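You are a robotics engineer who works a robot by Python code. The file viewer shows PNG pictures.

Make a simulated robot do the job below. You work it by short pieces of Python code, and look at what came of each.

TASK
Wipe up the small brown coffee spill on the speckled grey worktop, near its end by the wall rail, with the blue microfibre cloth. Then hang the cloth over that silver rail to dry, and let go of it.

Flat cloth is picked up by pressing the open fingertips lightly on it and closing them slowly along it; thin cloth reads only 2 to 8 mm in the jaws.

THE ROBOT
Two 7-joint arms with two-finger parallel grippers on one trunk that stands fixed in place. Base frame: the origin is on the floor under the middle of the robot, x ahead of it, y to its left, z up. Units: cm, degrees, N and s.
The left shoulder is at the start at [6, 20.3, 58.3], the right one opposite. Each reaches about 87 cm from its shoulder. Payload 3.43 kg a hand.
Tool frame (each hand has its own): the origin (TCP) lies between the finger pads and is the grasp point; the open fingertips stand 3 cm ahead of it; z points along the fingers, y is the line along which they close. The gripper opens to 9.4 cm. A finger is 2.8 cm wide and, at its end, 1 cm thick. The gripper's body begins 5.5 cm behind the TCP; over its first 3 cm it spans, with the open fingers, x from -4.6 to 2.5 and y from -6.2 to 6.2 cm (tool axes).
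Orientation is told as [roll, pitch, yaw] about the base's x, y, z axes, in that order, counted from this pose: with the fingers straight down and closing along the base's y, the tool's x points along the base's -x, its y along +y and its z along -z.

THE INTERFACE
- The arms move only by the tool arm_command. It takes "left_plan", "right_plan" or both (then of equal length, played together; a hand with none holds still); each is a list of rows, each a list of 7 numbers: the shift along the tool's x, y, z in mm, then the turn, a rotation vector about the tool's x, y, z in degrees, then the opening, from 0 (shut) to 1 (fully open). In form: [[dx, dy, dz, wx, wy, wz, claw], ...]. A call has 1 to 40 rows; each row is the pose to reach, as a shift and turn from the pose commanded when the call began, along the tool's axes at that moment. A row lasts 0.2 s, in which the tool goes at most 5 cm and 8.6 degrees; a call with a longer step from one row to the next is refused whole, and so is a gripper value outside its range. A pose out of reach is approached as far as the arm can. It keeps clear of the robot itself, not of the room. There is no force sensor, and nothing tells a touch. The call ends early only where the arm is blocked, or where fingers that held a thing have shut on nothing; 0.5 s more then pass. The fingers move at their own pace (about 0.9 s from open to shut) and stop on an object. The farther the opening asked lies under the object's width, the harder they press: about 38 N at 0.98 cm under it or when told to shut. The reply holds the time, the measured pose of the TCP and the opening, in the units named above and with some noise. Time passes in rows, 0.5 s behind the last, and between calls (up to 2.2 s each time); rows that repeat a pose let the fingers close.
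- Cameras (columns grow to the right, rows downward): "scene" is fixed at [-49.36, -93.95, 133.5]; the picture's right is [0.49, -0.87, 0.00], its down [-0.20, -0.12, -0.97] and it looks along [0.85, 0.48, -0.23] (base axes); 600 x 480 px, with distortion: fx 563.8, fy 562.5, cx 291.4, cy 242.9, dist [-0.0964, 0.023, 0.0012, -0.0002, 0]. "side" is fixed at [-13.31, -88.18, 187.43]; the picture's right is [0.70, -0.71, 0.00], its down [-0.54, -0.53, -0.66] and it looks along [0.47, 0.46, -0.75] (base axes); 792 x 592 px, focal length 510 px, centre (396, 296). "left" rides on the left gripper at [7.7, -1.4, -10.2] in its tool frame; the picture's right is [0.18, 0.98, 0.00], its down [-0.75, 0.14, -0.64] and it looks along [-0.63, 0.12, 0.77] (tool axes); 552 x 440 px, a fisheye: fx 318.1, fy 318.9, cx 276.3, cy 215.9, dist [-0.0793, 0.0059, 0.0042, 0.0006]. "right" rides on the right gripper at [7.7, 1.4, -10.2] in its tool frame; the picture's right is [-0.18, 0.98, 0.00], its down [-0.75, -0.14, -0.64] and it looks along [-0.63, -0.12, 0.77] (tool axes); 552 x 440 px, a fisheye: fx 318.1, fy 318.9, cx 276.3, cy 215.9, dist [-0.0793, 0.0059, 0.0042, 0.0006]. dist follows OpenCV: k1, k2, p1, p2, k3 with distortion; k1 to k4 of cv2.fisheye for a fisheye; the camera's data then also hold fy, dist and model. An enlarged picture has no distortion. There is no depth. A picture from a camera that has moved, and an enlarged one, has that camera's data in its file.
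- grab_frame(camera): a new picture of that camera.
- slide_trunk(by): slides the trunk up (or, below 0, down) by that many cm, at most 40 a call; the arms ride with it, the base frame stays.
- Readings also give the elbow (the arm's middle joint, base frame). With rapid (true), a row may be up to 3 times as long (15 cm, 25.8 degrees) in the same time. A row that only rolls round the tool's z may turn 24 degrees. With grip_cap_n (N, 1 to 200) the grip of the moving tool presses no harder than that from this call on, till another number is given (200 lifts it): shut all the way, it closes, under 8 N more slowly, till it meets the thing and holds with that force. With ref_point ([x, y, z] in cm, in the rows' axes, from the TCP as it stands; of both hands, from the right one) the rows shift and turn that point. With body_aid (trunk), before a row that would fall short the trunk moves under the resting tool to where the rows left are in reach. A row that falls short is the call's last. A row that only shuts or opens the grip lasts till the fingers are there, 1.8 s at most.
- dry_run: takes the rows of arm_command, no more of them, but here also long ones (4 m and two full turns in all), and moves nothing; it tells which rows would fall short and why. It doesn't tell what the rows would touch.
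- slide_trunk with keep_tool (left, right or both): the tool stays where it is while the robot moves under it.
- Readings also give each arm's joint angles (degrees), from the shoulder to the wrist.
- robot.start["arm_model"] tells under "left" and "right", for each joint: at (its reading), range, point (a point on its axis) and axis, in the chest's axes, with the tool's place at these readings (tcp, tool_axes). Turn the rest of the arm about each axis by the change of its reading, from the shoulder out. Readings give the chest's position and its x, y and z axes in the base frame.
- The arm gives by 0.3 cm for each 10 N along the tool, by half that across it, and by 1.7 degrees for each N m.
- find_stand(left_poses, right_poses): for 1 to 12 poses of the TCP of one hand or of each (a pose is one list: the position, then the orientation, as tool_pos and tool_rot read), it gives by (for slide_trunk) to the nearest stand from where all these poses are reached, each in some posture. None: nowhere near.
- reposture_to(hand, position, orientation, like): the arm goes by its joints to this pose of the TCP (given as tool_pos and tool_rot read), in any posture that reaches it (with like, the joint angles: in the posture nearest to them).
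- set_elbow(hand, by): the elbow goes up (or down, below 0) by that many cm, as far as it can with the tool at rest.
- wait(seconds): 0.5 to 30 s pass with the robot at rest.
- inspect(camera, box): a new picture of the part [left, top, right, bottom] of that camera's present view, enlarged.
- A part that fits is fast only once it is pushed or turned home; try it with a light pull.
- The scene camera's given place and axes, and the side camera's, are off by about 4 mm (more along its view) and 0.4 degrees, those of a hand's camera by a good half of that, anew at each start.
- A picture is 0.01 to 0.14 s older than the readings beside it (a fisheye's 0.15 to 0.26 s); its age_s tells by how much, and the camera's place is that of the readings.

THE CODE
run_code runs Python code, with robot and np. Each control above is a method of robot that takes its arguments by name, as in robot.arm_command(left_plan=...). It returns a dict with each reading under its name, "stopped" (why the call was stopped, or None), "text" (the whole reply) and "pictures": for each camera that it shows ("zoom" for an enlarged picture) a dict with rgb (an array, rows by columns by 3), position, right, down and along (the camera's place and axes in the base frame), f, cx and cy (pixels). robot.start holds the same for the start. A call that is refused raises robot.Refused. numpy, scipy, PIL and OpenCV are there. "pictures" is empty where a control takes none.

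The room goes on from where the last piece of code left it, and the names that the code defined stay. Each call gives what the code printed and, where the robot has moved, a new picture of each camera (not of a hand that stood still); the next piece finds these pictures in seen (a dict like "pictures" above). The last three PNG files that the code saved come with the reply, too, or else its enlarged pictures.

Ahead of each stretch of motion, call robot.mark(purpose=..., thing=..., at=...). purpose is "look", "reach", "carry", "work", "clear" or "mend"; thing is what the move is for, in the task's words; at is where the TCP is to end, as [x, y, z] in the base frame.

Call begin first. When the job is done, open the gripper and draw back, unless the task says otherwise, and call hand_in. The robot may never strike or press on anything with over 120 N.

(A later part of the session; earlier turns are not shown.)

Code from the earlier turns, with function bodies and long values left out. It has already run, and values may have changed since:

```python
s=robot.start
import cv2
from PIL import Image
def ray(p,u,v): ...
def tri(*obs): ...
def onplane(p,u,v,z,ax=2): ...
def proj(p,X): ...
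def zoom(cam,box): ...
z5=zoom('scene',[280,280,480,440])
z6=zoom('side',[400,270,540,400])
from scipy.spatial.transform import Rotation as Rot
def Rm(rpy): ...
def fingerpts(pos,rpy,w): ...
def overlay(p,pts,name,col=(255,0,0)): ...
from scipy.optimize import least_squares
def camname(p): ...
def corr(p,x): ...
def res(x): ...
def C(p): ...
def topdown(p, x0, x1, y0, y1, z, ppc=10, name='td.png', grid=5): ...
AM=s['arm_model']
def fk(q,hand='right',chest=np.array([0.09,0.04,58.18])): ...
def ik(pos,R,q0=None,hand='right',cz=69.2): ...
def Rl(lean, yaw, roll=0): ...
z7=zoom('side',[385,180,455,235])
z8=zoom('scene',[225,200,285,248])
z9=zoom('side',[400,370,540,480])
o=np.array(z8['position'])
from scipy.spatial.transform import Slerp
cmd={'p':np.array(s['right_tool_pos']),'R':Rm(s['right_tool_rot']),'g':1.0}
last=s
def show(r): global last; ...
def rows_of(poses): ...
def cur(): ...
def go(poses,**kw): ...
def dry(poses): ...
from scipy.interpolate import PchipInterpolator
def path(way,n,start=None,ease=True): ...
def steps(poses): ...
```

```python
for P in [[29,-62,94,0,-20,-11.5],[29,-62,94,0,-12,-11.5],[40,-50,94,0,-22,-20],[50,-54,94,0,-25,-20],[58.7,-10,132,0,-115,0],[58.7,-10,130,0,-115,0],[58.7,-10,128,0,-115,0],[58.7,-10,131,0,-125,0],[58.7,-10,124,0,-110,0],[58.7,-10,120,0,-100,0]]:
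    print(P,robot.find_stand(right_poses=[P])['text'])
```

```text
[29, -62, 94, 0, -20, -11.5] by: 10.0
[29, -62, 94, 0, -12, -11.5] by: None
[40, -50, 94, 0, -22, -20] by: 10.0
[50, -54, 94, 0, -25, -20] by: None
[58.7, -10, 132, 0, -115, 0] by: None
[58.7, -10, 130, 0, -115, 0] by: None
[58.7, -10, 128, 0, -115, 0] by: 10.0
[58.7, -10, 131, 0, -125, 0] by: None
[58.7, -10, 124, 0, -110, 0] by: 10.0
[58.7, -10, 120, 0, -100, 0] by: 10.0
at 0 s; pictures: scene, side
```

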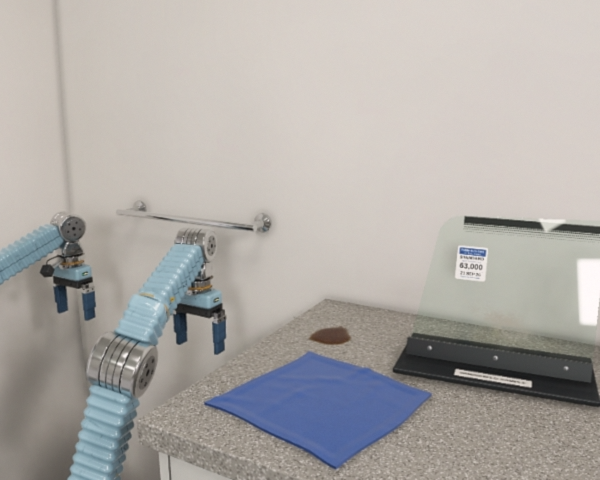

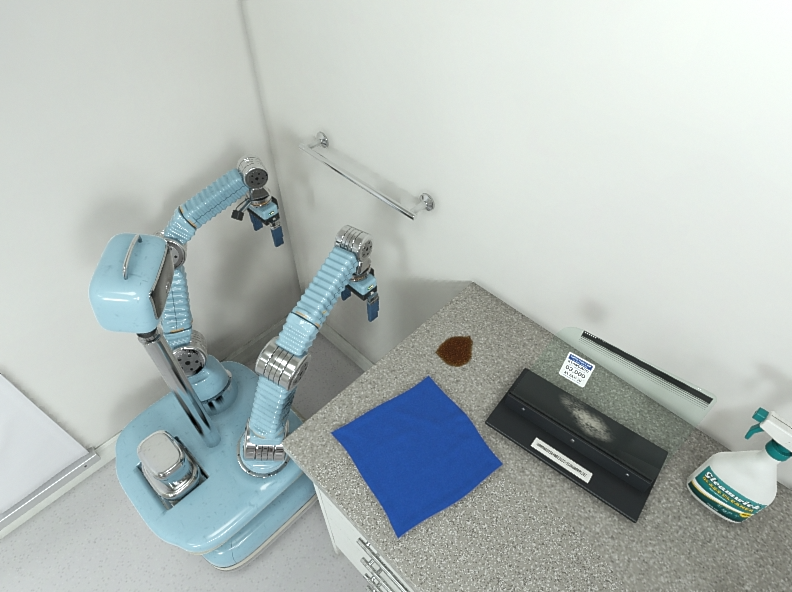

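```python
robot.mark(purpose='reach',thing='blue microfibre cloth',at=[29.5,-62.1,94.5])
r=robot.slide_trunk(by=11.0)
cmd.update(p=np.array(r['right_tool_pos']),R=Rm(r['right_tool_rot']))
show(r);print(r['text'])
Rp=Rl(18,-11.5)
P=path([([38.5,-37,97],Rl(9,-5),0.9),([31.5,-57,96.5],Rl(17,-11),0.8),([30.4,-62.3,94],Rp,0.75)],15)
steps(P);dry(P)
dry(P+[([30.4,-62.3,91.5],Rp,0.75),([39,-51,93],Rl(22,-15),0),([39,-56,91.5],Rl(22,-15),0),([48,-56,91.5],Rl(26,-15),0),([53,-52,91.5],Rl(28,-15),0),([50,-45,112],Rl(65,-15),0),([50,-30,126],Rl(100,-5),0),([52,-12,134],Rl(115,0),0),([61.5,-10,134],Rl(118,0),0)])
```

```text
t 1.9 stopped None pos [42.44, -20.32, 96.68] rot [0.0, 0.1, -0.1] w 9.4 q [-46.6, 12.7, -29.9, 62.7, -13.9, 111.7, 12.4] elbow [14.53, -25.45, 102.47] trunk [-24.8, 0.2]
  tip [ 42.43 -20.32  93.68] cmd tip [ 42.43 -20.32  93.68] rot err [0. 0. 0.]
clock: 1.9
left_tool_pos: [42.46, 20.32, 96.66]
left_tool_rot: [0.0, 0.1, 0.0]
left_gripper_width: 9.39
left_joint angles: [-21.9, 11.3, 3.3, 63.0, -20.4, 113.1, 18.3]
left_elbow: [15.31, 27.74, 101.57]
right_tool_pos: [42.44, -20.32, 96.68]
right_tool_rot: [0.0, 0.1, -0.1]
right_gripper_width: 9.4
right_joint angles: [-46.6, 12.7, -29.9, 62.7, -13.9, 111.7, 12.4]
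right_elbow: [14.53, -25.45, 102.47]
trunk travel left (down, up): [-24.8, 0.2]
chest position: [0.06, 0.03, 69.18]
chest axes: [[1.0, 0.0, -0.002], [0.0, 1.0, -0.0001], [0.002, 0.0001, 1.0]]
max step 3.52 2.03 15
every row is in reach
every row is in reach
at 2 s; pictures: scene, right, left, side
```

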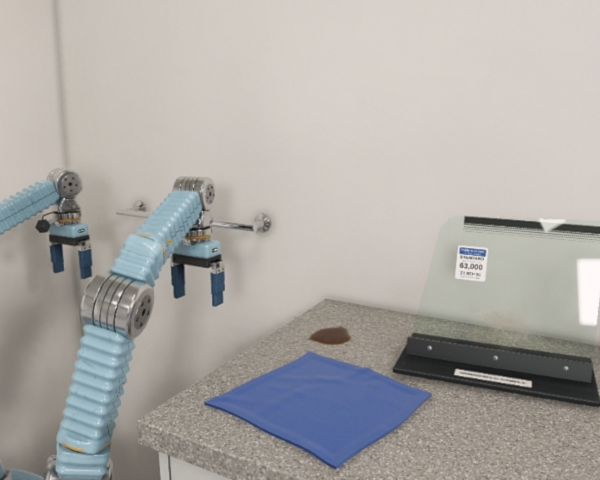

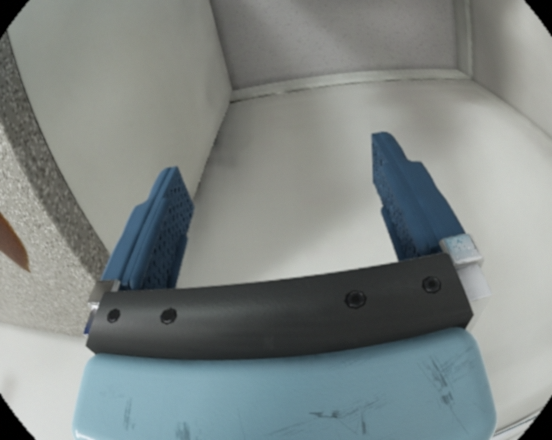

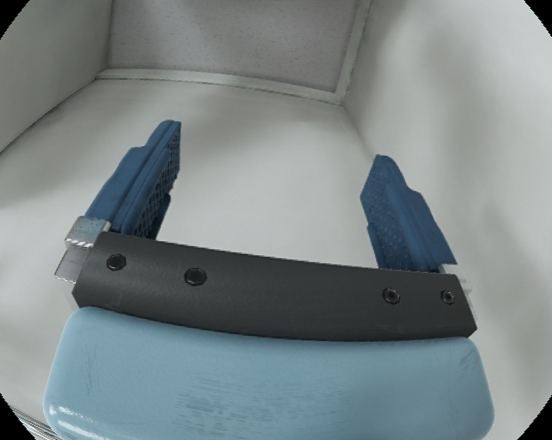

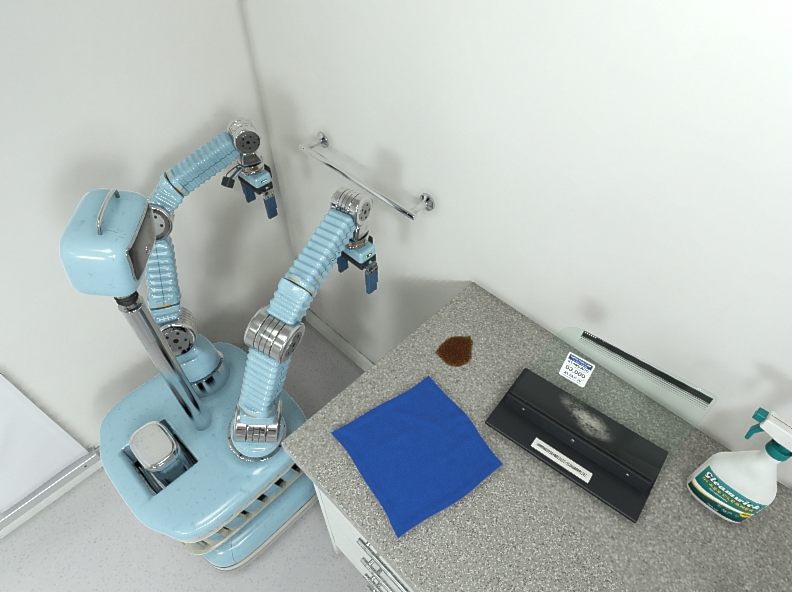

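```python
Rp=Rl(16,-11.5)
P=path([([38.5,-36,97],Rl(8,-5),0.92),([31.2,-57,96.3],Rl(15.5,-11),0.82),([30.1,-62.3,93.6],Rp,0.8)],15)
steps(P);dry(P)
r=go(P)
d1=zoom('side',[410,360,530,460]);d2=zoom('scene',[300,310,410,400])
fr2=fingerpts(r['right_tool_pos'],r['right_tool_rot'],r['right_gripper_width'])
overlay(C(d1),fr2,'a1.png');overlay(C(d2),fr2,'a2.png')
print(fr2.round(2));print(proj(C(d1),fr2).round());print(proj(C(d2),fr2).round())
```

```text
max step 3.54 1.98 15
every row is in reach
t 6.0 stopped None pos [29.44, -61.94, 96.6] rot [0.0, -16.1, -11.5] w 7.59 q [8.4, 11.1, -64.6, 39.7, 18.0, 106.8, -51.8] elbow [13.47, -35.91, 99.19] trunk [-24.8, 0.2]
  tip [ 30.26 -62.11  93.72] cmd tip [ 30.1 -62.3  93.6] rot err [-0.02 -0.1   0.  ]
[[ 30.82 -66.09  94.11]
 [ 30.62 -67.07  94.11]
 [ 28.18 -65.56  93.33]
 [ 27.98 -66.54  93.33]
 [ 32.33 -58.66  94.11]
 [ 32.53 -57.68  94.11]
 [ 29.69 -58.12  93.33]
 [ 29.89 -57.14  93.33]]
[[400. 394.]
 [419. 417.]
 [336. 447.]
 [354. 470.]
 [261. 229.]
 [244. 208.]
 [199. 279.]
 [181. 258.]]
[[430. 289.]
 [458. 298.]
 [381. 342.]
 [409. 352.]
 [227. 221.]
 [202. 212.]
 [177. 271.]
 [152. 262.]]
at 6 s; pictures: scene, right, side, a1.png, a2.png
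```

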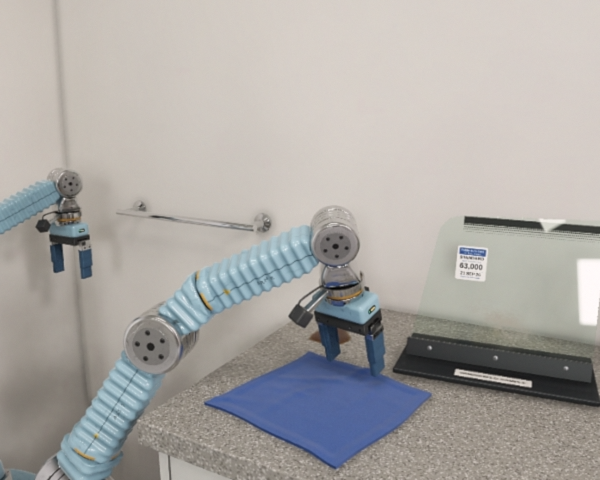

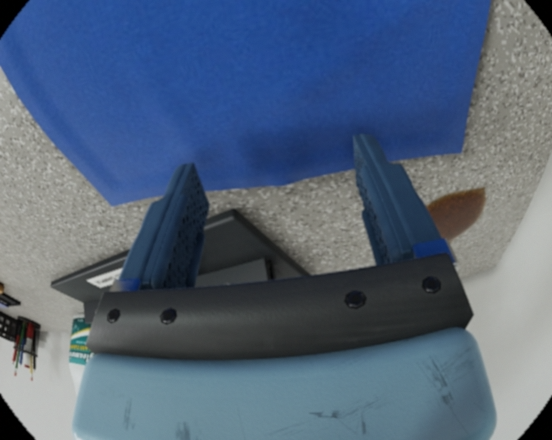

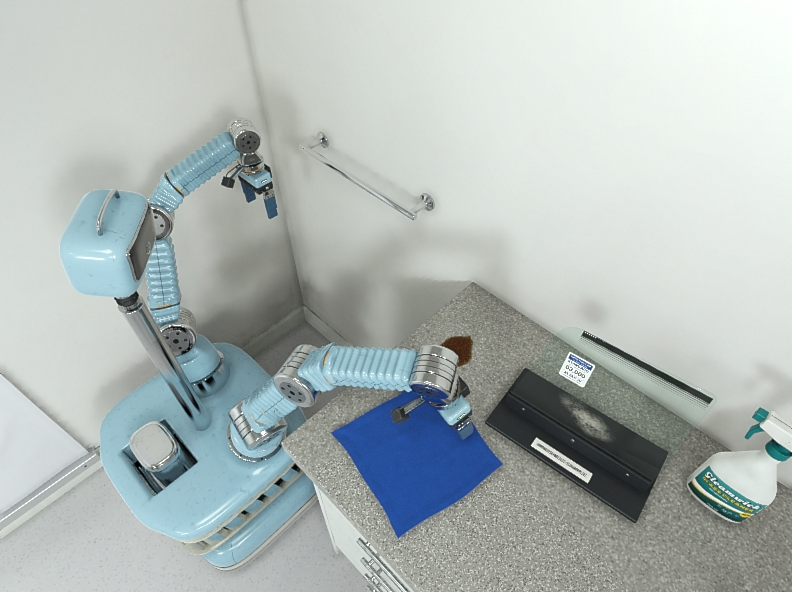

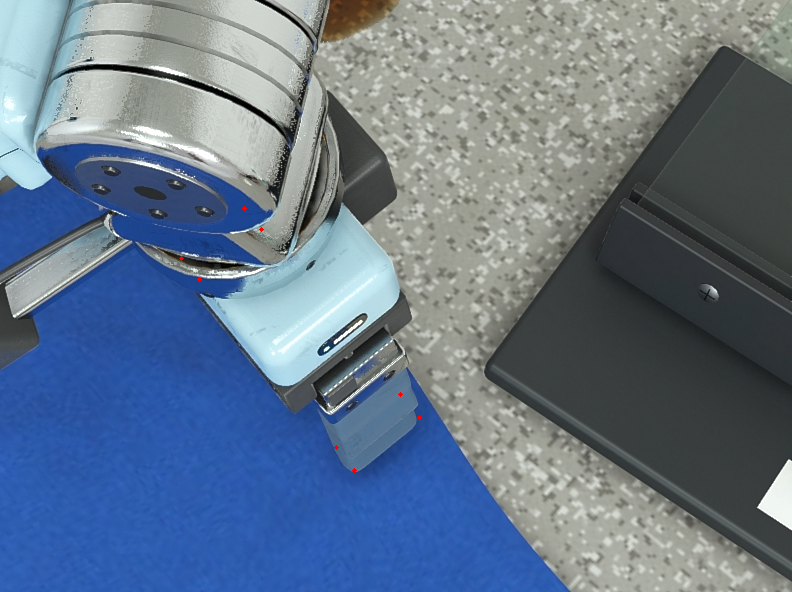

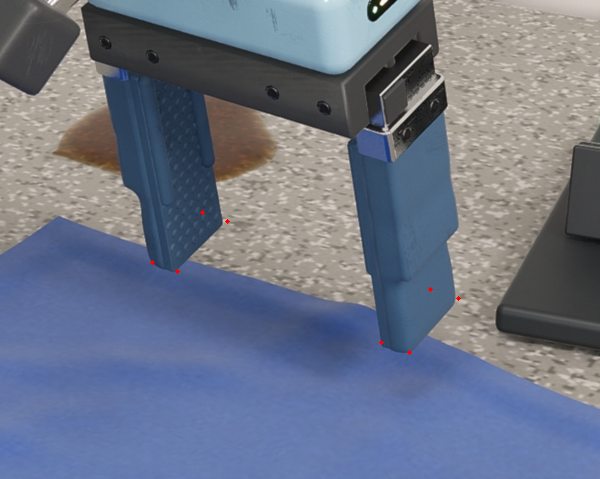

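```python
h=seen['right']
print(tri((h,463,152),(C(z9),174,29)),tri((h,112,205),(C(z9),574,506)),tri((h,485,187),(C(z6),238,375)))
print(proj(h,fr2).round())
P=path([([30.0,-62.4,91.35],Rp,0.8)],5)
r=go(P)
d2=zoom('scene',[300,320,410,410])
```

```text
(array([ 34.8 , -51.42,  92.25]), [0.0, 0.0]) (array([ 30.47, -74.91,  91.52]), [0.2, 0.2]) (array([ 40.84, -48.12,  91.48]), [0.05, 0.05])
[[211. 201.]
 [194. 203.]
 [195. 155.]
 [176. 159.]
 [357. 178.]
 [376. 176.]
 [354. 128.]
 [374. 126.]]
t 7.8 stopped None pos [29.16, -62.23, 94.58] rot [0.1, -16.1, -11.6] w 7.49 q [-1.5, 8.1, -69.5, 48.1, 13.2, 100.9, -51.4] elbow [12.27, -34.71, 99.95] trunk [-24.8, 0.2]
  tip [ 29.98 -62.39  91.7 ] cmd tip [ 30.   -62.4   91.35] rot err [ 0.07 -0.12 -0.07]
at 8 s; pictures: scene, right, side, 040_zoom.png
```

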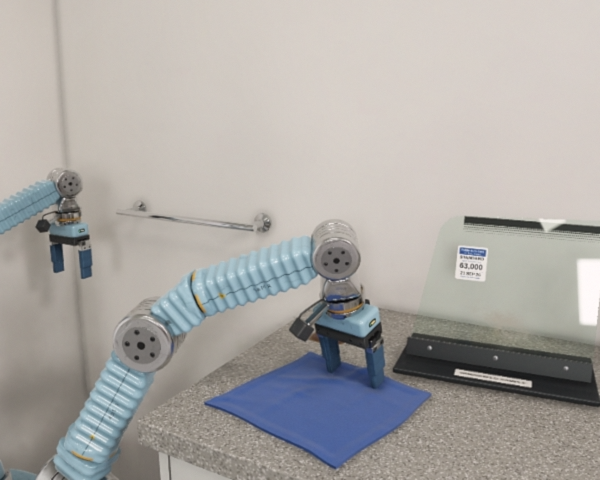

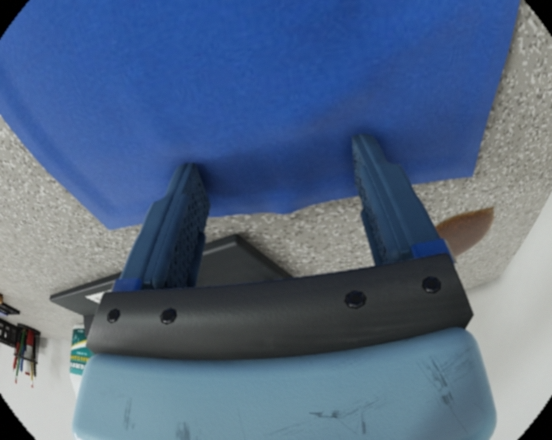

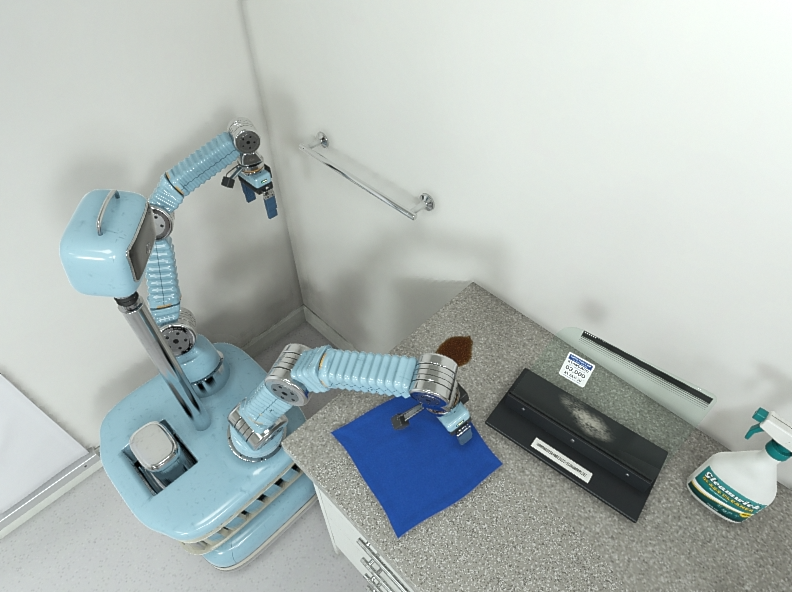

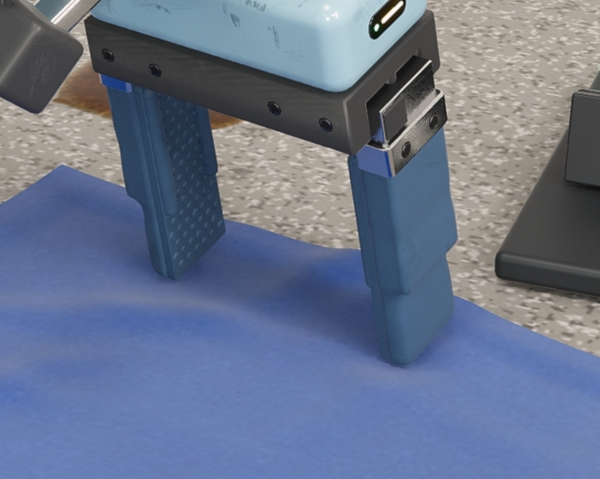

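```python
tip,R,g=cur()
P=[(tip,R,float(a)) for a in np.linspace(0.8,0,13)[1:]]
r=go(P)
d2=zoom('scene',[290,310,430,420]);d1=zoom('side',[360,360,540,520])
```

```text
t 35.6 stopped None pos [29.19, -62.23, 94.58] rot [0.5, -15.9, -11.7] w 0.73 q [-0.6, 8.5, -69.3, 47.7, 14.0, 101.3, -51.6] elbow [12.67, -34.82, 99.86] trunk [-24.8, 0.2]
  tip [ 30.   -62.37  91.69] cmd tip [ 30.   -62.4   91.35] rot err [ 0.49  0.   -0.06]
at 36 s; pictures: scene, right, side, 043_zoom.png, 044_zoom.png
```

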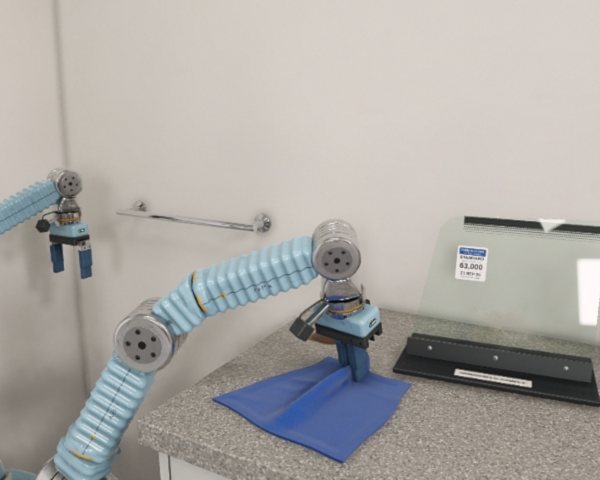

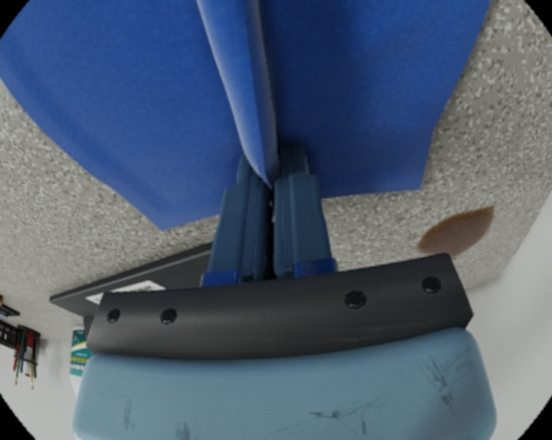

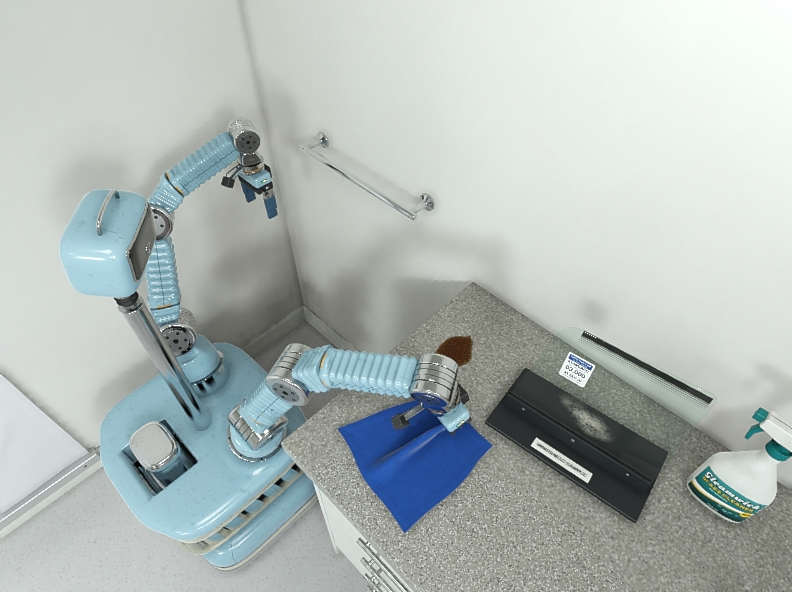

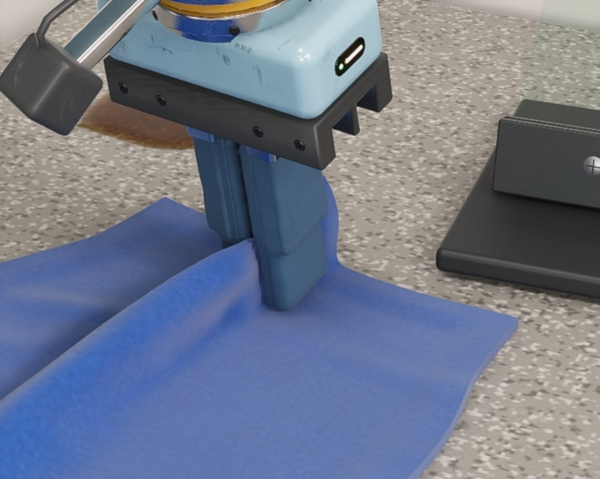

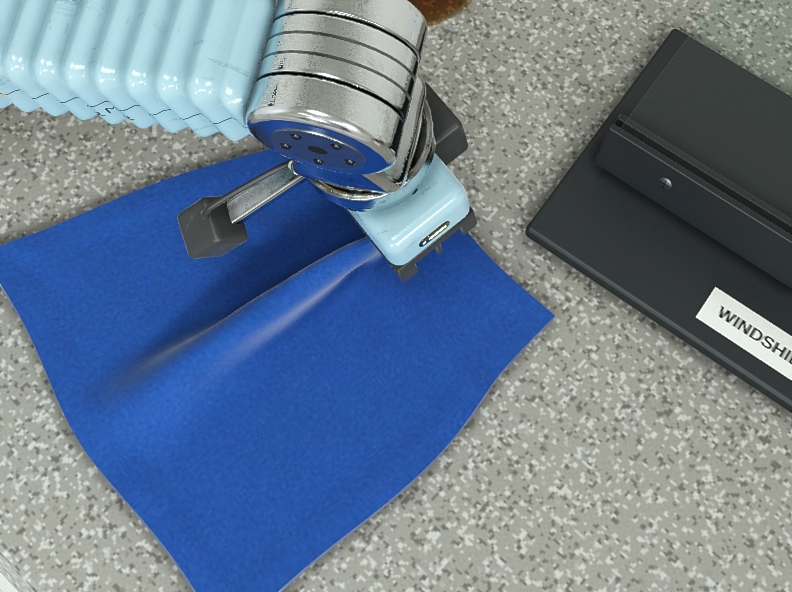

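```python
def zc(lean): return 91.35+1.3*(np.sin(np.radians(lean))-np.sin(np.radians(16)))
R1=Rl(19,-6)
end=np.array([37.5,-51.5,zc(19)+0.15])
robot.mark(purpose='carry',thing='blue microfibre cloth',at=[float(v) for v in end-3*R1[:,2]])
P=path([([30.6,-61.2,92.5],Rl(16.5,-10),0),([33.8,-55,92.8],Rl(18,-5),0),(end,R1,0)],11)
steps(P);dry(P)
r=go(P)
d2=zoom('scene',[240,290,420,420]);d1=zoom('side',[350,300,540,480])
```

```text
max step 1.62 1.19 11
every row is in reach
t 38.3 stopped None pos [36.43, -51.38, 94.72] rot [0.2, -19.2, -5.8] w 0.73 q [-26.0, -7.4, -45.1, 66.8, -17.8, 91.9, -22.6] elbow [5.33, -35.19, 100.48] trunk [-24.8, 0.2]
  tip [ 37.41 -51.47  91.89] cmd tip [ 37.5  -51.5   91.56] rot err [ 0.17 -0.22  0.27]
at 38 s; pictures: scene, right, side, 048_zoom.png, 049_zoom.png
```

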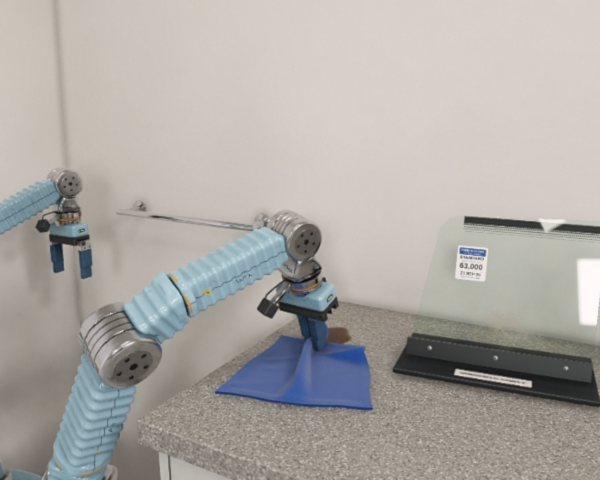

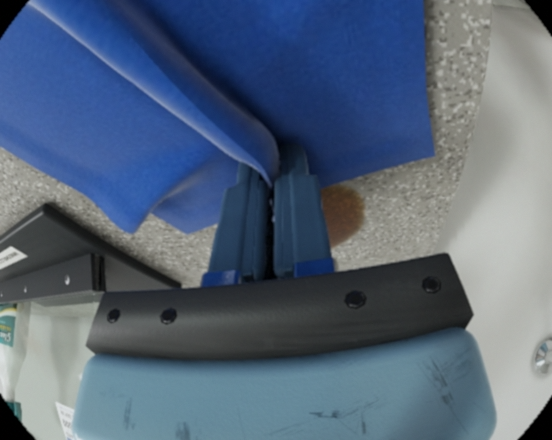

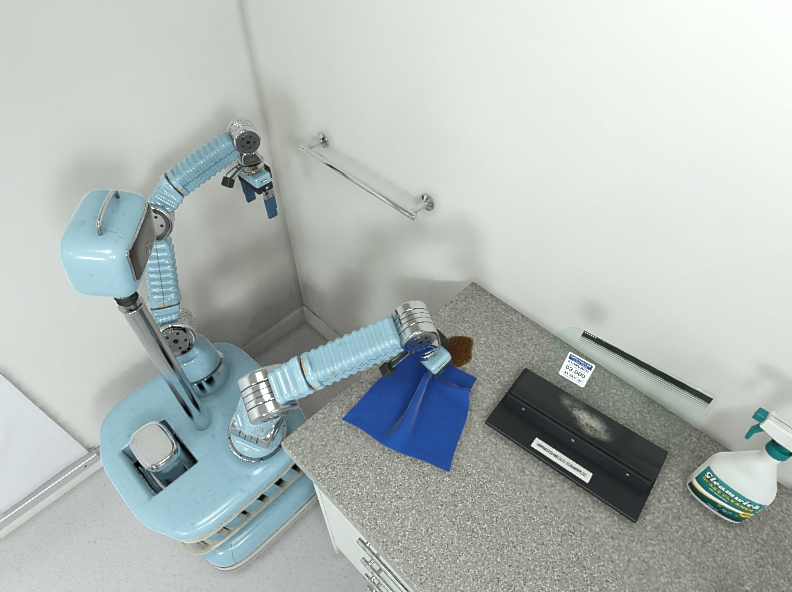

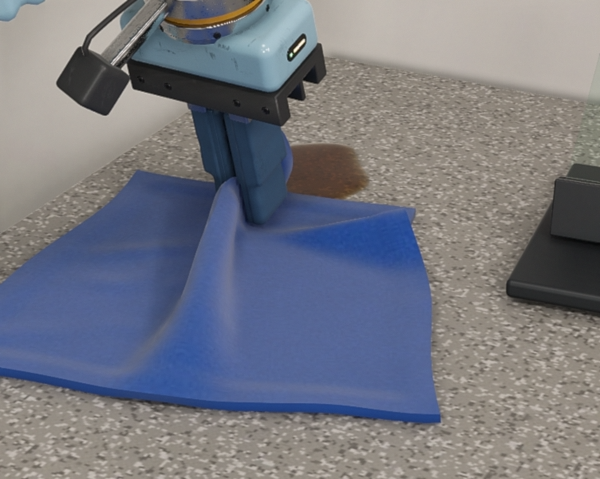

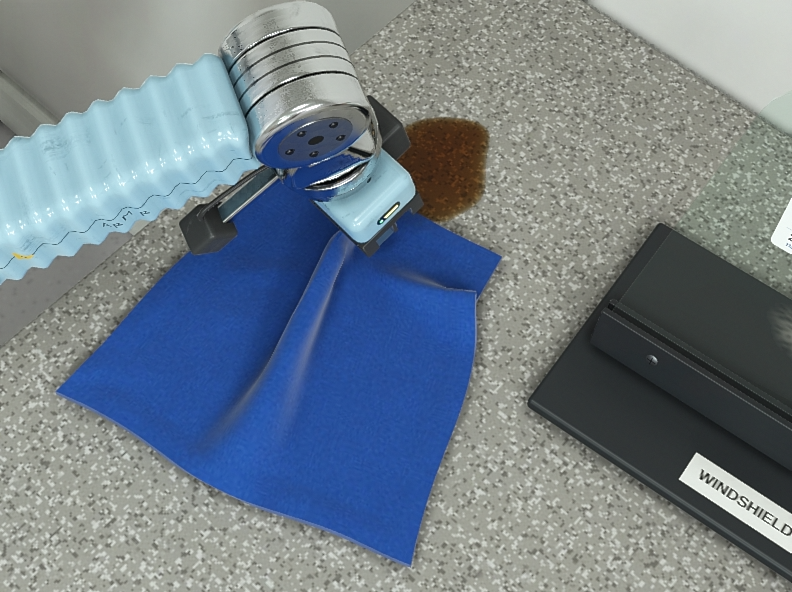

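```python
def swivel(q):
    p,R,pts=fk(q,'right',np.array([0.09,0.04,69.2]))
    S,E,W=pts[1],pts[3],pts[5];n=(W-S)/np.linalg.norm(W-S)
    up=np.array([0,0,1.])-n*n[2];up/=np.linalg.norm(up);rt=np.cross(n,up)
    e=E-S
    return np.degrees(np.arctan2(e@rt,e@up))
for q in [[-46.6,12.7,-29.9,62.7,-13.9,111.7,12.4],[8.4,11.1,-64.6,39.7,18.0,106.8,-51.8],[-1.5,8.1,-69.5,48.1,13.2,100.9,-51.4],[-0.6,8.5,-69.3,47.7,14.0,101.3,-51.6],last['right_joint angles']]: print(round(swivel(q),1),end=' ')
print()
def clear(pts):
    out=[]
    for a,b in((pts[1],pts[3]),(pts[3],pts[3]),(pts[3],pts[5])):
        X=a+np.linspace(0,1,40)[:,None]*(b-a)
        d=np.stack([np.maximum(3-X[:,0],0),np.maximum(X[:,1]+40.3,0),np.maximum(X[:,2]-91,0)],1)
        out.append(round(float(np.linalg.norm(d,axis=1).min()),1))
    return out
def sim(P,q,every=3):
    for i,(tip,R,g) in enumerate(P):
        q,e,pts=ik(np.array(tip)-3*R[:,2],R,q)
        if i%every==every-1 or i==len(P)-1: print(i,np.round(tip,1),'e',round(e,2),q.round(),'elbow',pts[3].round(1),'sw',round(swivel(q)),'clear',clear(pts))
    return q
sim(P,[-0.6,8.5,-69.3,47.7,14.0,101.3,-51.6],20)
for l,y in[(28,-6),(28,-25),(33,-25),(30,-40)]:
    print(l,y)
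    sim(path([([48,-55,91.5],Rl(l-2,y),0),([52.5,-52,91.5],Rl(l,y),0)],8,ease=False),last['right_joint angles'],2)
raw,XX,YY=topdown(C(d1),30,60,-66,-38,91.0,ppc=20,name='td2.png')
```

```text
21.7 -5.2 0.4 -0.4 38.9 
10 [ 37.5 -51.5  91.6] e 0.0 [-23.  -7. -43.  67. -17.  91. -23.] elbow [  5.6 -34.7 100.6] sw 37 clear [9.1, 11.1, 11.1]
28 -6
1 [ 41.6 -54.1  91.5] e 0.0 [-16.   4. -52.  58.  -1.  89. -33.] elbow [ 11.5 -33.3 100.8] sw 18 clear [10.3, 12.1, 12.0]
3 [ 45.5 -54.9  91.5] e 0.0 [ -8.  12. -52.  51.   9.  88. -37.] elbow [ 15.5 -33.1  99.9] sw 7 clear [10.1, 11.4, 11.3]
5 [ 49.1 -54.8  91.5] e 0.0 [ -3.  17. -51.  46.  15.  88. -37.] elbow [ 18.4 -33.3  98.7] sw 1 clear [9.6, 10.5, 10.4]
7 [ 52.5 -52.   91.5] e 0.0 [ -7.  19. -50.  46.  14.  85. -32.] elbow [ 19.5 -32.2  98.7] sw 1 clear [10.5, 11.2, 11.0]
28 -25
1 [ 41.6 -54.1  91.5] e 0.0 [-20.   3. -52.  60.  -7.  87. -24.] elbow [ 10.6 -33.3 100.9] sw 22 clear [10.3, 12.2, 12.2]
3 [ 45.4 -54.9  91.5] e 0.0 [-16.   9. -53.  56.  -2.  83. -19.] elbow [ 14.1 -32.4 100.6] sw 13 clear [10.8, 12.4, 12.3]
5 [ 49.1 -54.8  91.5] e 0.0 [-14.  14. -53.  52.   1.  81. -13.] elbow [ 17.  -31.7  99.9] sw 6 clear [11.2, 12.4, 12.2]
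7 [ 52.5 -52.   91.5] e 0.0 [-17.  17. -52.  52.   1.  79.  -9.] elbow [ 18.4 -30.6  99.8] sw 5 clear [12.0, 13.1, 12.9]
33 -25
1 [ 41.3 -54.1  91.5] e 0.0 [-22.  -0. -51.  63. -10.  84. -22.] elbow [  9.  -33.7 100.9] sw 26 clear [10.0, 11.9, 11.9]
3 [ 45.1 -54.9  91.5] e 0.0 [-21.   4. -52.  62.  -7.  78. -16.] elbow [ 11.2 -32.9 101. ] sw 20 clear [10.5, 12.4, 12.4]
5 [ 48.8 -54.9  91.5] e 0.0 [-20.   8. -52.  61.  -6.  72. -10.] elbow [ 13.4 -32.1 100.9] sw 16 clear [11.2, 12.8, 12.7]
7 [ 52.5 -52.   91.5] e 0.0 [-23.  11. -51.  61.  -7.  70.  -5.] elbow [ 15.1 -30.9 100.8] sw 13 clear [12.0, 13.6, 13.4]
30 -40
1 [ 40.  -53.9  91.5] e 0.0 [-23.  -3. -48.  65. -16.  86. -16.] elbow [  7.8 -34.1 100.9] sw 31 clear [9.7, 11.7, 11.7]
3 [ 43.5 -54.8  91.5] e 0.0 [-22.   3. -50.  63. -15.  81.  -5.] elbow [ 10.6 -33.  101. ] sw 23 clear [10.5, 12.4, 12.4]
5 [ 47.5 -55.   91.5] e 0.0 [-21.   9. -51.  59. -14.  77.   6.] elbow [ 14.3 -31.6 100.8] sw 15 clear [11.5, 13.1, 13.0]
7 [ 52.5 -52.   91.5] e 0.0 [-22.  15. -50.  56. -12.  75.  11.] elbow [ 17.6 -29.9 100.4] sw 8 clear [12.7, 14.0, 13.8]
at 38 s; pictures: td2.png
```

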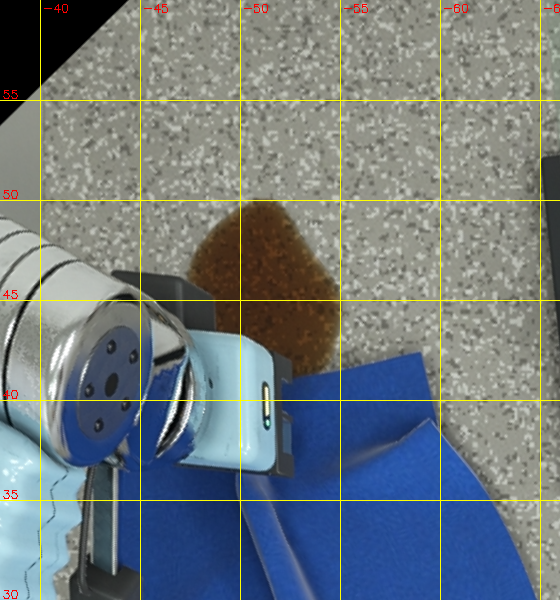

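```python
P=[]
N=40
for i in range(1,N+1):
    u=i/N
    x=np.interp(i,[0,3,N],[37.5,40.8,53.2]);amp=np.interp(x,[40,49,53],[4.6,4.6,3.2])
    y=-51.2+amp*np.sin(2*np.pi*i/10)
    l=np.interp(x,[37.5,43,53.2],[19,20,27]);
    P.append((np.array([x,y,zc(l)+0.08]),Rl(l,-6-6*u),0))
steps(P);dry(P);sim(P,last['right_joint angles'],4)
robot.mark(purpose='work',thing='coffee spill',at=[float(v) for v in P[-1][0]-3*P[-1][1][:,2]])
r=go(P)
d2=zoom('scene',[260,280,420,400]);d1=zoom('side',[370,270,540,440])
```

```text
max step 3.2 0.27 40
every row is in reach
3 [ 41.1 -48.5  91.5] e 0.0 [-26.  -4. -42.  68. -17.  89. -17.] elbow [  7.4 -34.  100.9] sw 34 clear [9.8, 11.8, 11.8]
7 [ 42.5 -55.6  91.5] e 0.0 [ -5.  11. -50.  50.   6.  93. -37.] elbow [ 14.9 -33.5  99.9] sw 9 clear [9.8, 11.2, 11.2]
11 [ 43.8 -46.8  91.5] e 0.0 [-23.  -1. -39.  67. -15.  87. -14.] elbow [  9.1 -33.1 101.2] sw 31 clear [10.5, 12.5, 12.5]
15 [ 45.2 -53.9  91.5] e 0.0 [ -6.  11. -45.  51.   3.  90. -31.] elbow [ 15.3 -33.2  99.9] sw 11 clear [10.0, 11.4, 11.4]
19 [ 46.5 -51.2  91.6] e 0.0 [-11.   9. -42.  56.  -3.  87. -24.] elbow [ 14.1 -32.6 100.5] sw 17 clear [10.7, 12.3, 12.3]
23 [ 47.8 -48.5  91.6] e 0.0 [-16.   7. -39.  60.  -7.  84. -18.] elbow [ 13.2 -32.1 100.9] sw 20 clear [11.1, 12.8, 12.8]
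27 [ 49.2 -55.5  91.6] e 0.0 [  5.  19. -40.  39.  10.  91. -31.] elbow [ 19.5 -34.4  97.7] sw 4 clear [8.3, 8.9, 8.9]
31 [ 50.5 -47.3  91.6] e 0.0 [-15.   9. -37.  58.  -7.  82. -15.] elbow [ 14.7 -31.6 100.7] sw 19 clear [11.4, 13.0, 13.0]
35 [ 51.9 -53.3  91.6] e 0.0 [  1.  19. -37.  42.   6.  87. -25.] elbow [ 19.7 -33.4  98.1] sw 7 clear [9.2, 9.9, 9.8]
39 [ 53.2 -51.2  91.7] e 0.0 [ -3.  18. -37.  46.   3.  84. -21.] elbow [ 19.3 -32.5  98.7] sw 9 clear [10.2, 11.0, 10.9]
t 46.8 stopped None pos [51.65, -50.93, 94.64] rot [-0.1, -27.3, -11.6] w 0.73 q [-13.3, 20.1, -56.4, 45.8, 13.5, 85.0, -25.7] elbow [19.9, -30.94, 99.04] trunk [-24.8, 0.2]
  tip [ 53.   -51.21  91.97] cmd tip [ 53.2  -51.2   91.66] rot err [-0.15 -0.28  0.35]
at 47 s; pictures: scene, right, side, 053_zoom.png, 054_zoom.png
```

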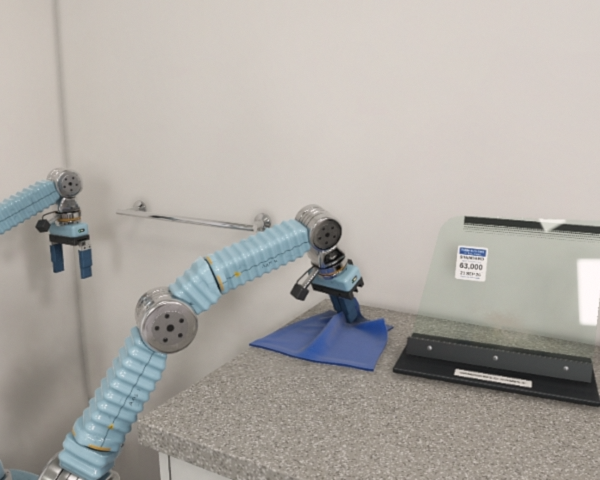

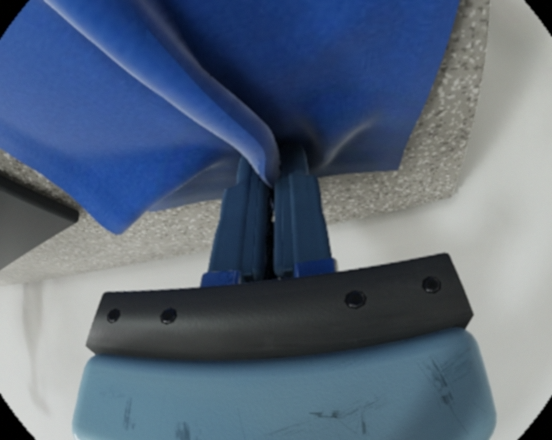

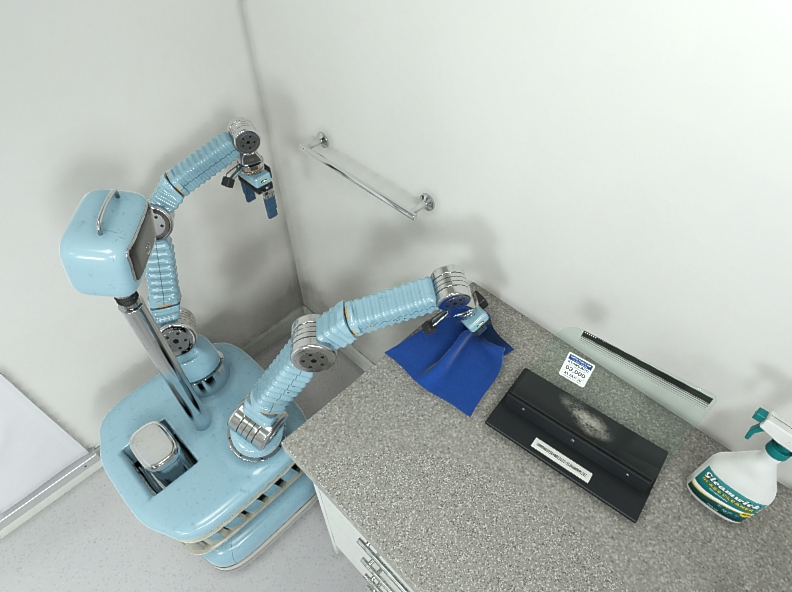

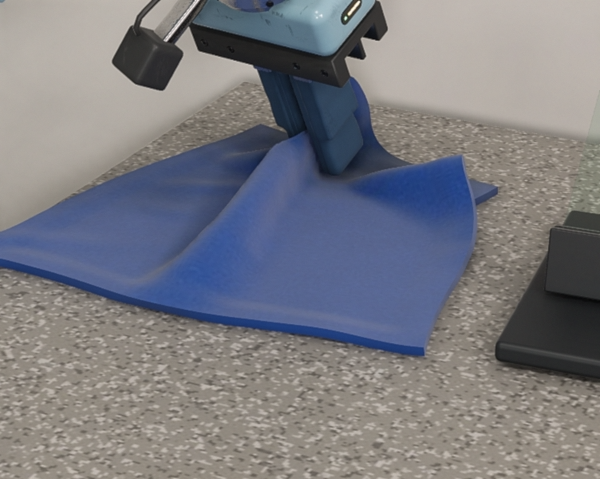

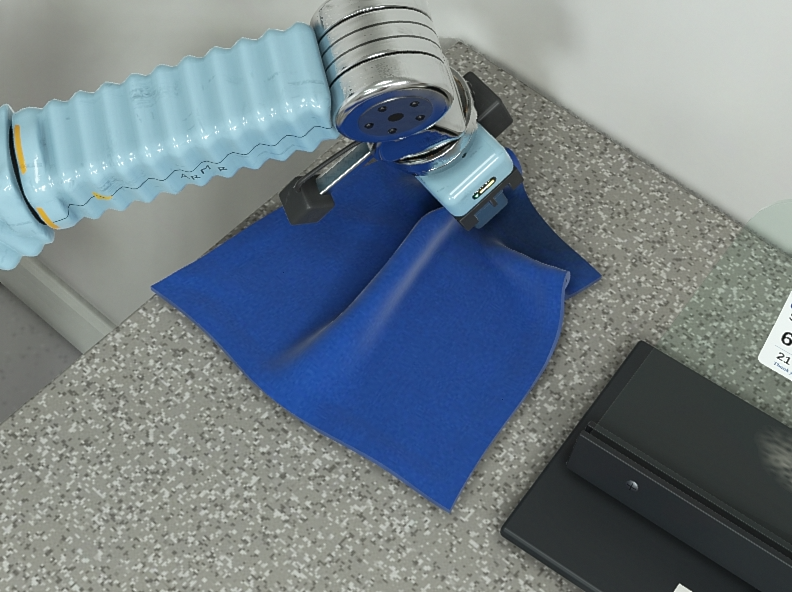

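```python
P=path([([53.2,-51,101],Rl(48,-12),0),([53,-49.5,111],Rl(70,-12),0),([52.5,-45,119],Rl(87,-11),0)],15)
steps(P);dry(P);sim(P,last['right_joint angles'],3)
robot.mark(purpose='carry',thing='blue microfibre cloth',at=[float(v) for v in P[-1][0]-3*P[-1][1][:,2]])
if 'every row' in robot.dry_run(right_plan=rows_of(P))['text']:
    r=go(P)
    d2=zoom('scene',[230,170,430,370]);d1=zoom('side',[400,200,540,340]);d3=zoom('side',[390,280,550,410])
```

```text
max step 2.39 4.62 15
every row is in reach
2 [ 53.2 -51.2  95.7] e 0.0 [-19.  15. -57.  49.  11.  77. -24.] elbow [ 17.2 -30.8 100.2] sw 5 clear [11.9, 13.2, 13.1]
5 [ 53.2 -51.  101.9] e 0.0 [-29.   7. -56.  53.   4.  66. -21.] elbow [ 12.7 -31.6 101.2] sw 19 clear [11.6, 13.4, 13.4]
8 [ 53.1 -50.1 108.2] e 0.0 [-37.  -2. -50.  57. -10.  55. -14.] elbow [  8.8 -33.3 101.1] sw 36 clear [10.3, 12.3, 12.3]
11 [ 52.8 -48.  114.6] e 0.0 [-39.  -7. -39.  61. -23.  43.  -5.] elbow [  6.2 -34.7 100.7] sw 49 clear [9.2, 11.2, 11.2]
14 [ 52.5 -45.  119. ] e 0.0 [-37. -10. -30.  65. -33.  36.   3.] elbow [  5.  -34.9 100.5] sw 53 clear [9.0, 11.0, 11.0]
t 50.2 stopped None pos [49.46, -44.54, 119.52] rot [2.0, -87.2, -12.9] w 0.73 q [-37.7, -9.7, -29.8, 64.2, -33.9, 36.2, 3.4] elbow [5.1, -34.9, 100.39] trunk [-24.8, 0.2]
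  tip [ 52.4  -45.11 119.37] cmd tip [ 52.5 -45.  119. ] rot err [ 0.06 -0.22  0.1 ]
at 51 s; pictures: scene, right, side, 059_zoom.png, 060_zoom.png, 061_zoom.png
```

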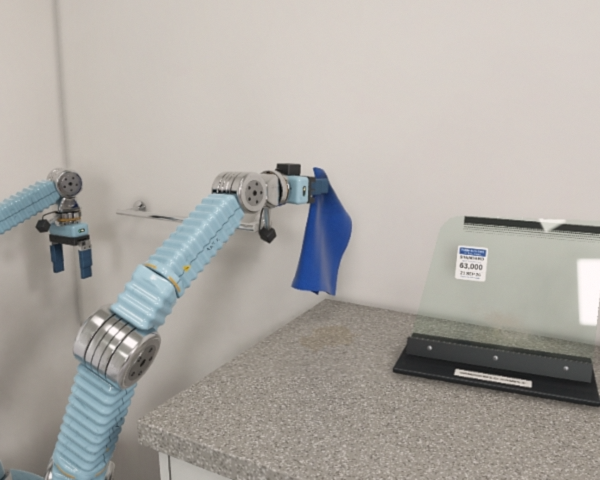

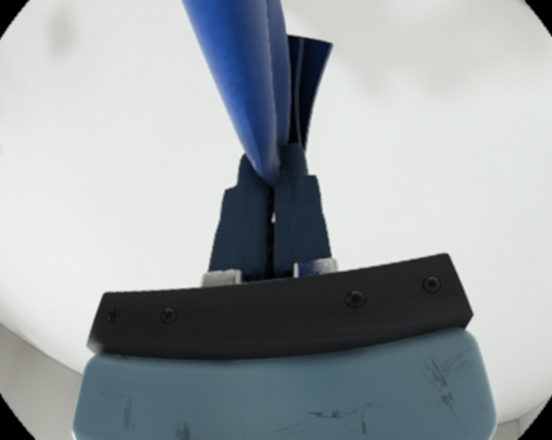

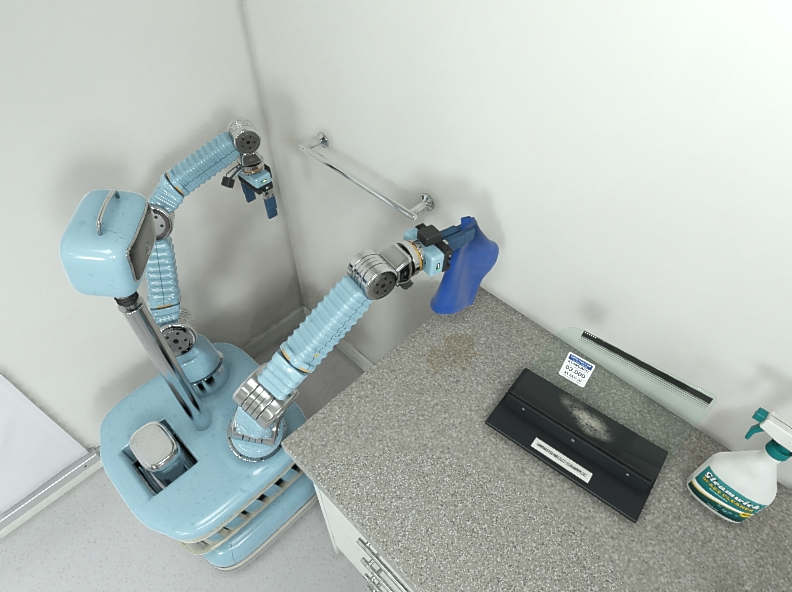

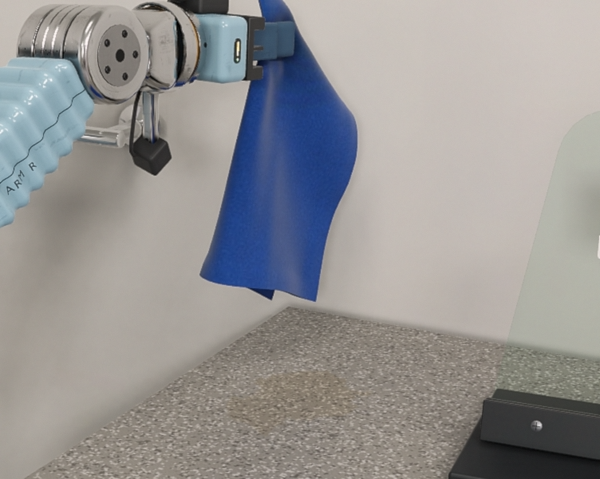

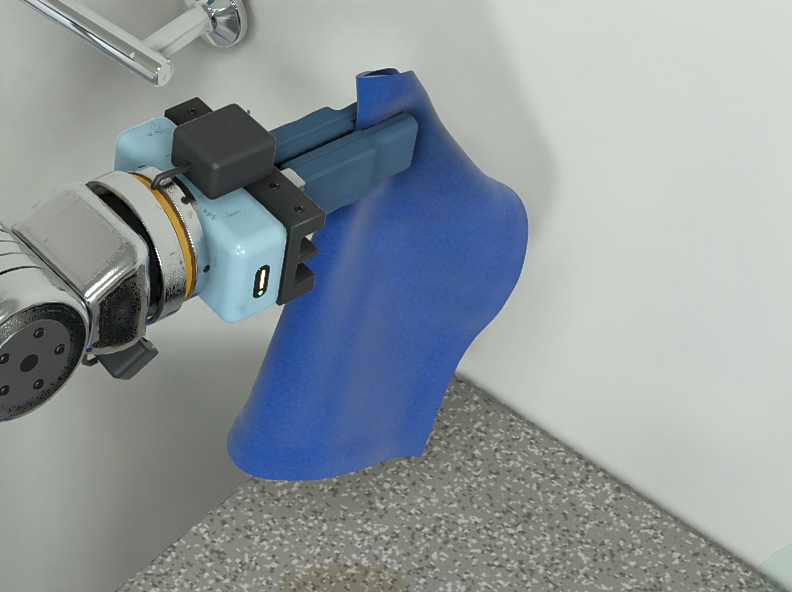

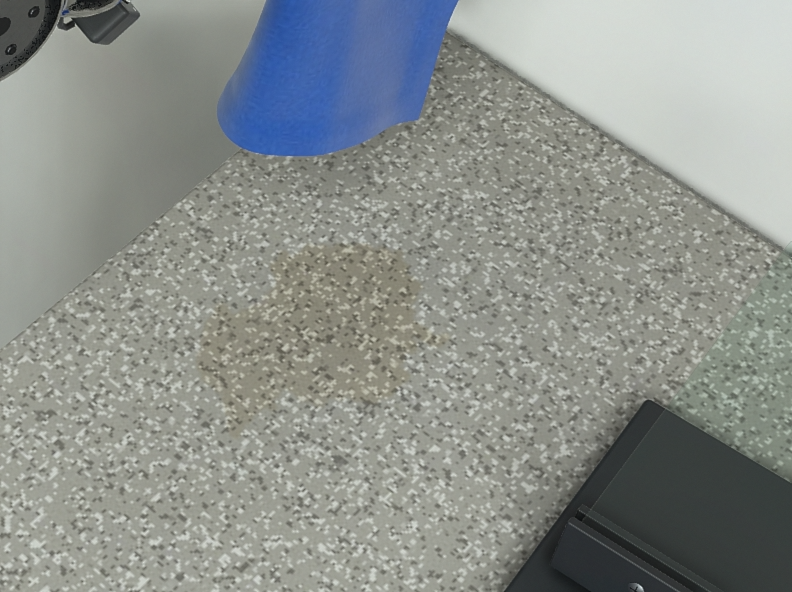

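```python
from scipy.ndimage import gaussian_filter
def film(name='film.png',n=3):
    acc=[]
    for k in range(n):
        d=zoom('side',[390,280,550,410])
        raw,XX,YY=topdown(C(d),28,64,-66,-38,91.0,ppc=18,name=None,grid=0);acc.append(raw.astype(float))
    raw=np.mean(acc,0)
    g=gaussian_filter(raw,(5,5,0));b=(g[...,0]-g[...,2])/(g[...,1]+1)
    im=cv2.applyColorMap(np.clip(b/0.25*255,0,255).astype(np.uint8),cv2.COLORMAP_VIRIDIS)[...,::-1].copy()
    for x in range(30,64,5):
        rr=int((64-x)*18);cv2.line(im,(0,rr),(im.shape[1],rr),(200,200,200),1);cv2.putText(im,str(x),(2,rr-2),0,0.4,(255,255,255),1)
    for y in range(-65,-38,5):
        c=int((-38-y)*18);cv2.line(im,(c,0),(c,im.shape[0]),(200,200,200),1);cv2.putText(im,str(y),(c+2,12),0,0.4,(255,255,255),1)
    Image.fromarray(np.hstack([im,raw.astype(np.uint8)])).save(name)
    return b,XX,YY
b,XX,YY=film()
e2=zoom('scene',[250,155,400,305]);e1=zoom('side',[405,205,535,325])
Image.fromarray(e1['rgb']).save('a1.png');Image.fromarray(e2['rgb']).save('a2.png')
for k in range(4):
    g=robot.grab_frame(camera='right');print({a:v for a,v in g.items() if a not in('pictures',)}, g['pictures']['right']['position'])
print(cmd['p']+cmd['R']@np.array([7.7,1.4,-10.2]))
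```

```text
{'stopped': None, 'text': 'taken', 'taken': ''} [ 39.26 -40.99 112.18]
{'stopped': None, 'text': 'taken', 'taken': ''} [ 39.26 -40.99 112.18]
{'stopped': None, 'text': 'taken', 'taken': ''} [ 39.26 -40.99 112.18]
{'stopped': None, 'text': 'taken', 'taken': ''} [ 39.26 -40.99 112.18]
[ 39.43182869 -41.03360145 112.0013872 ]
at 53 s; pictures: film.png, a1.png, a2.png
```

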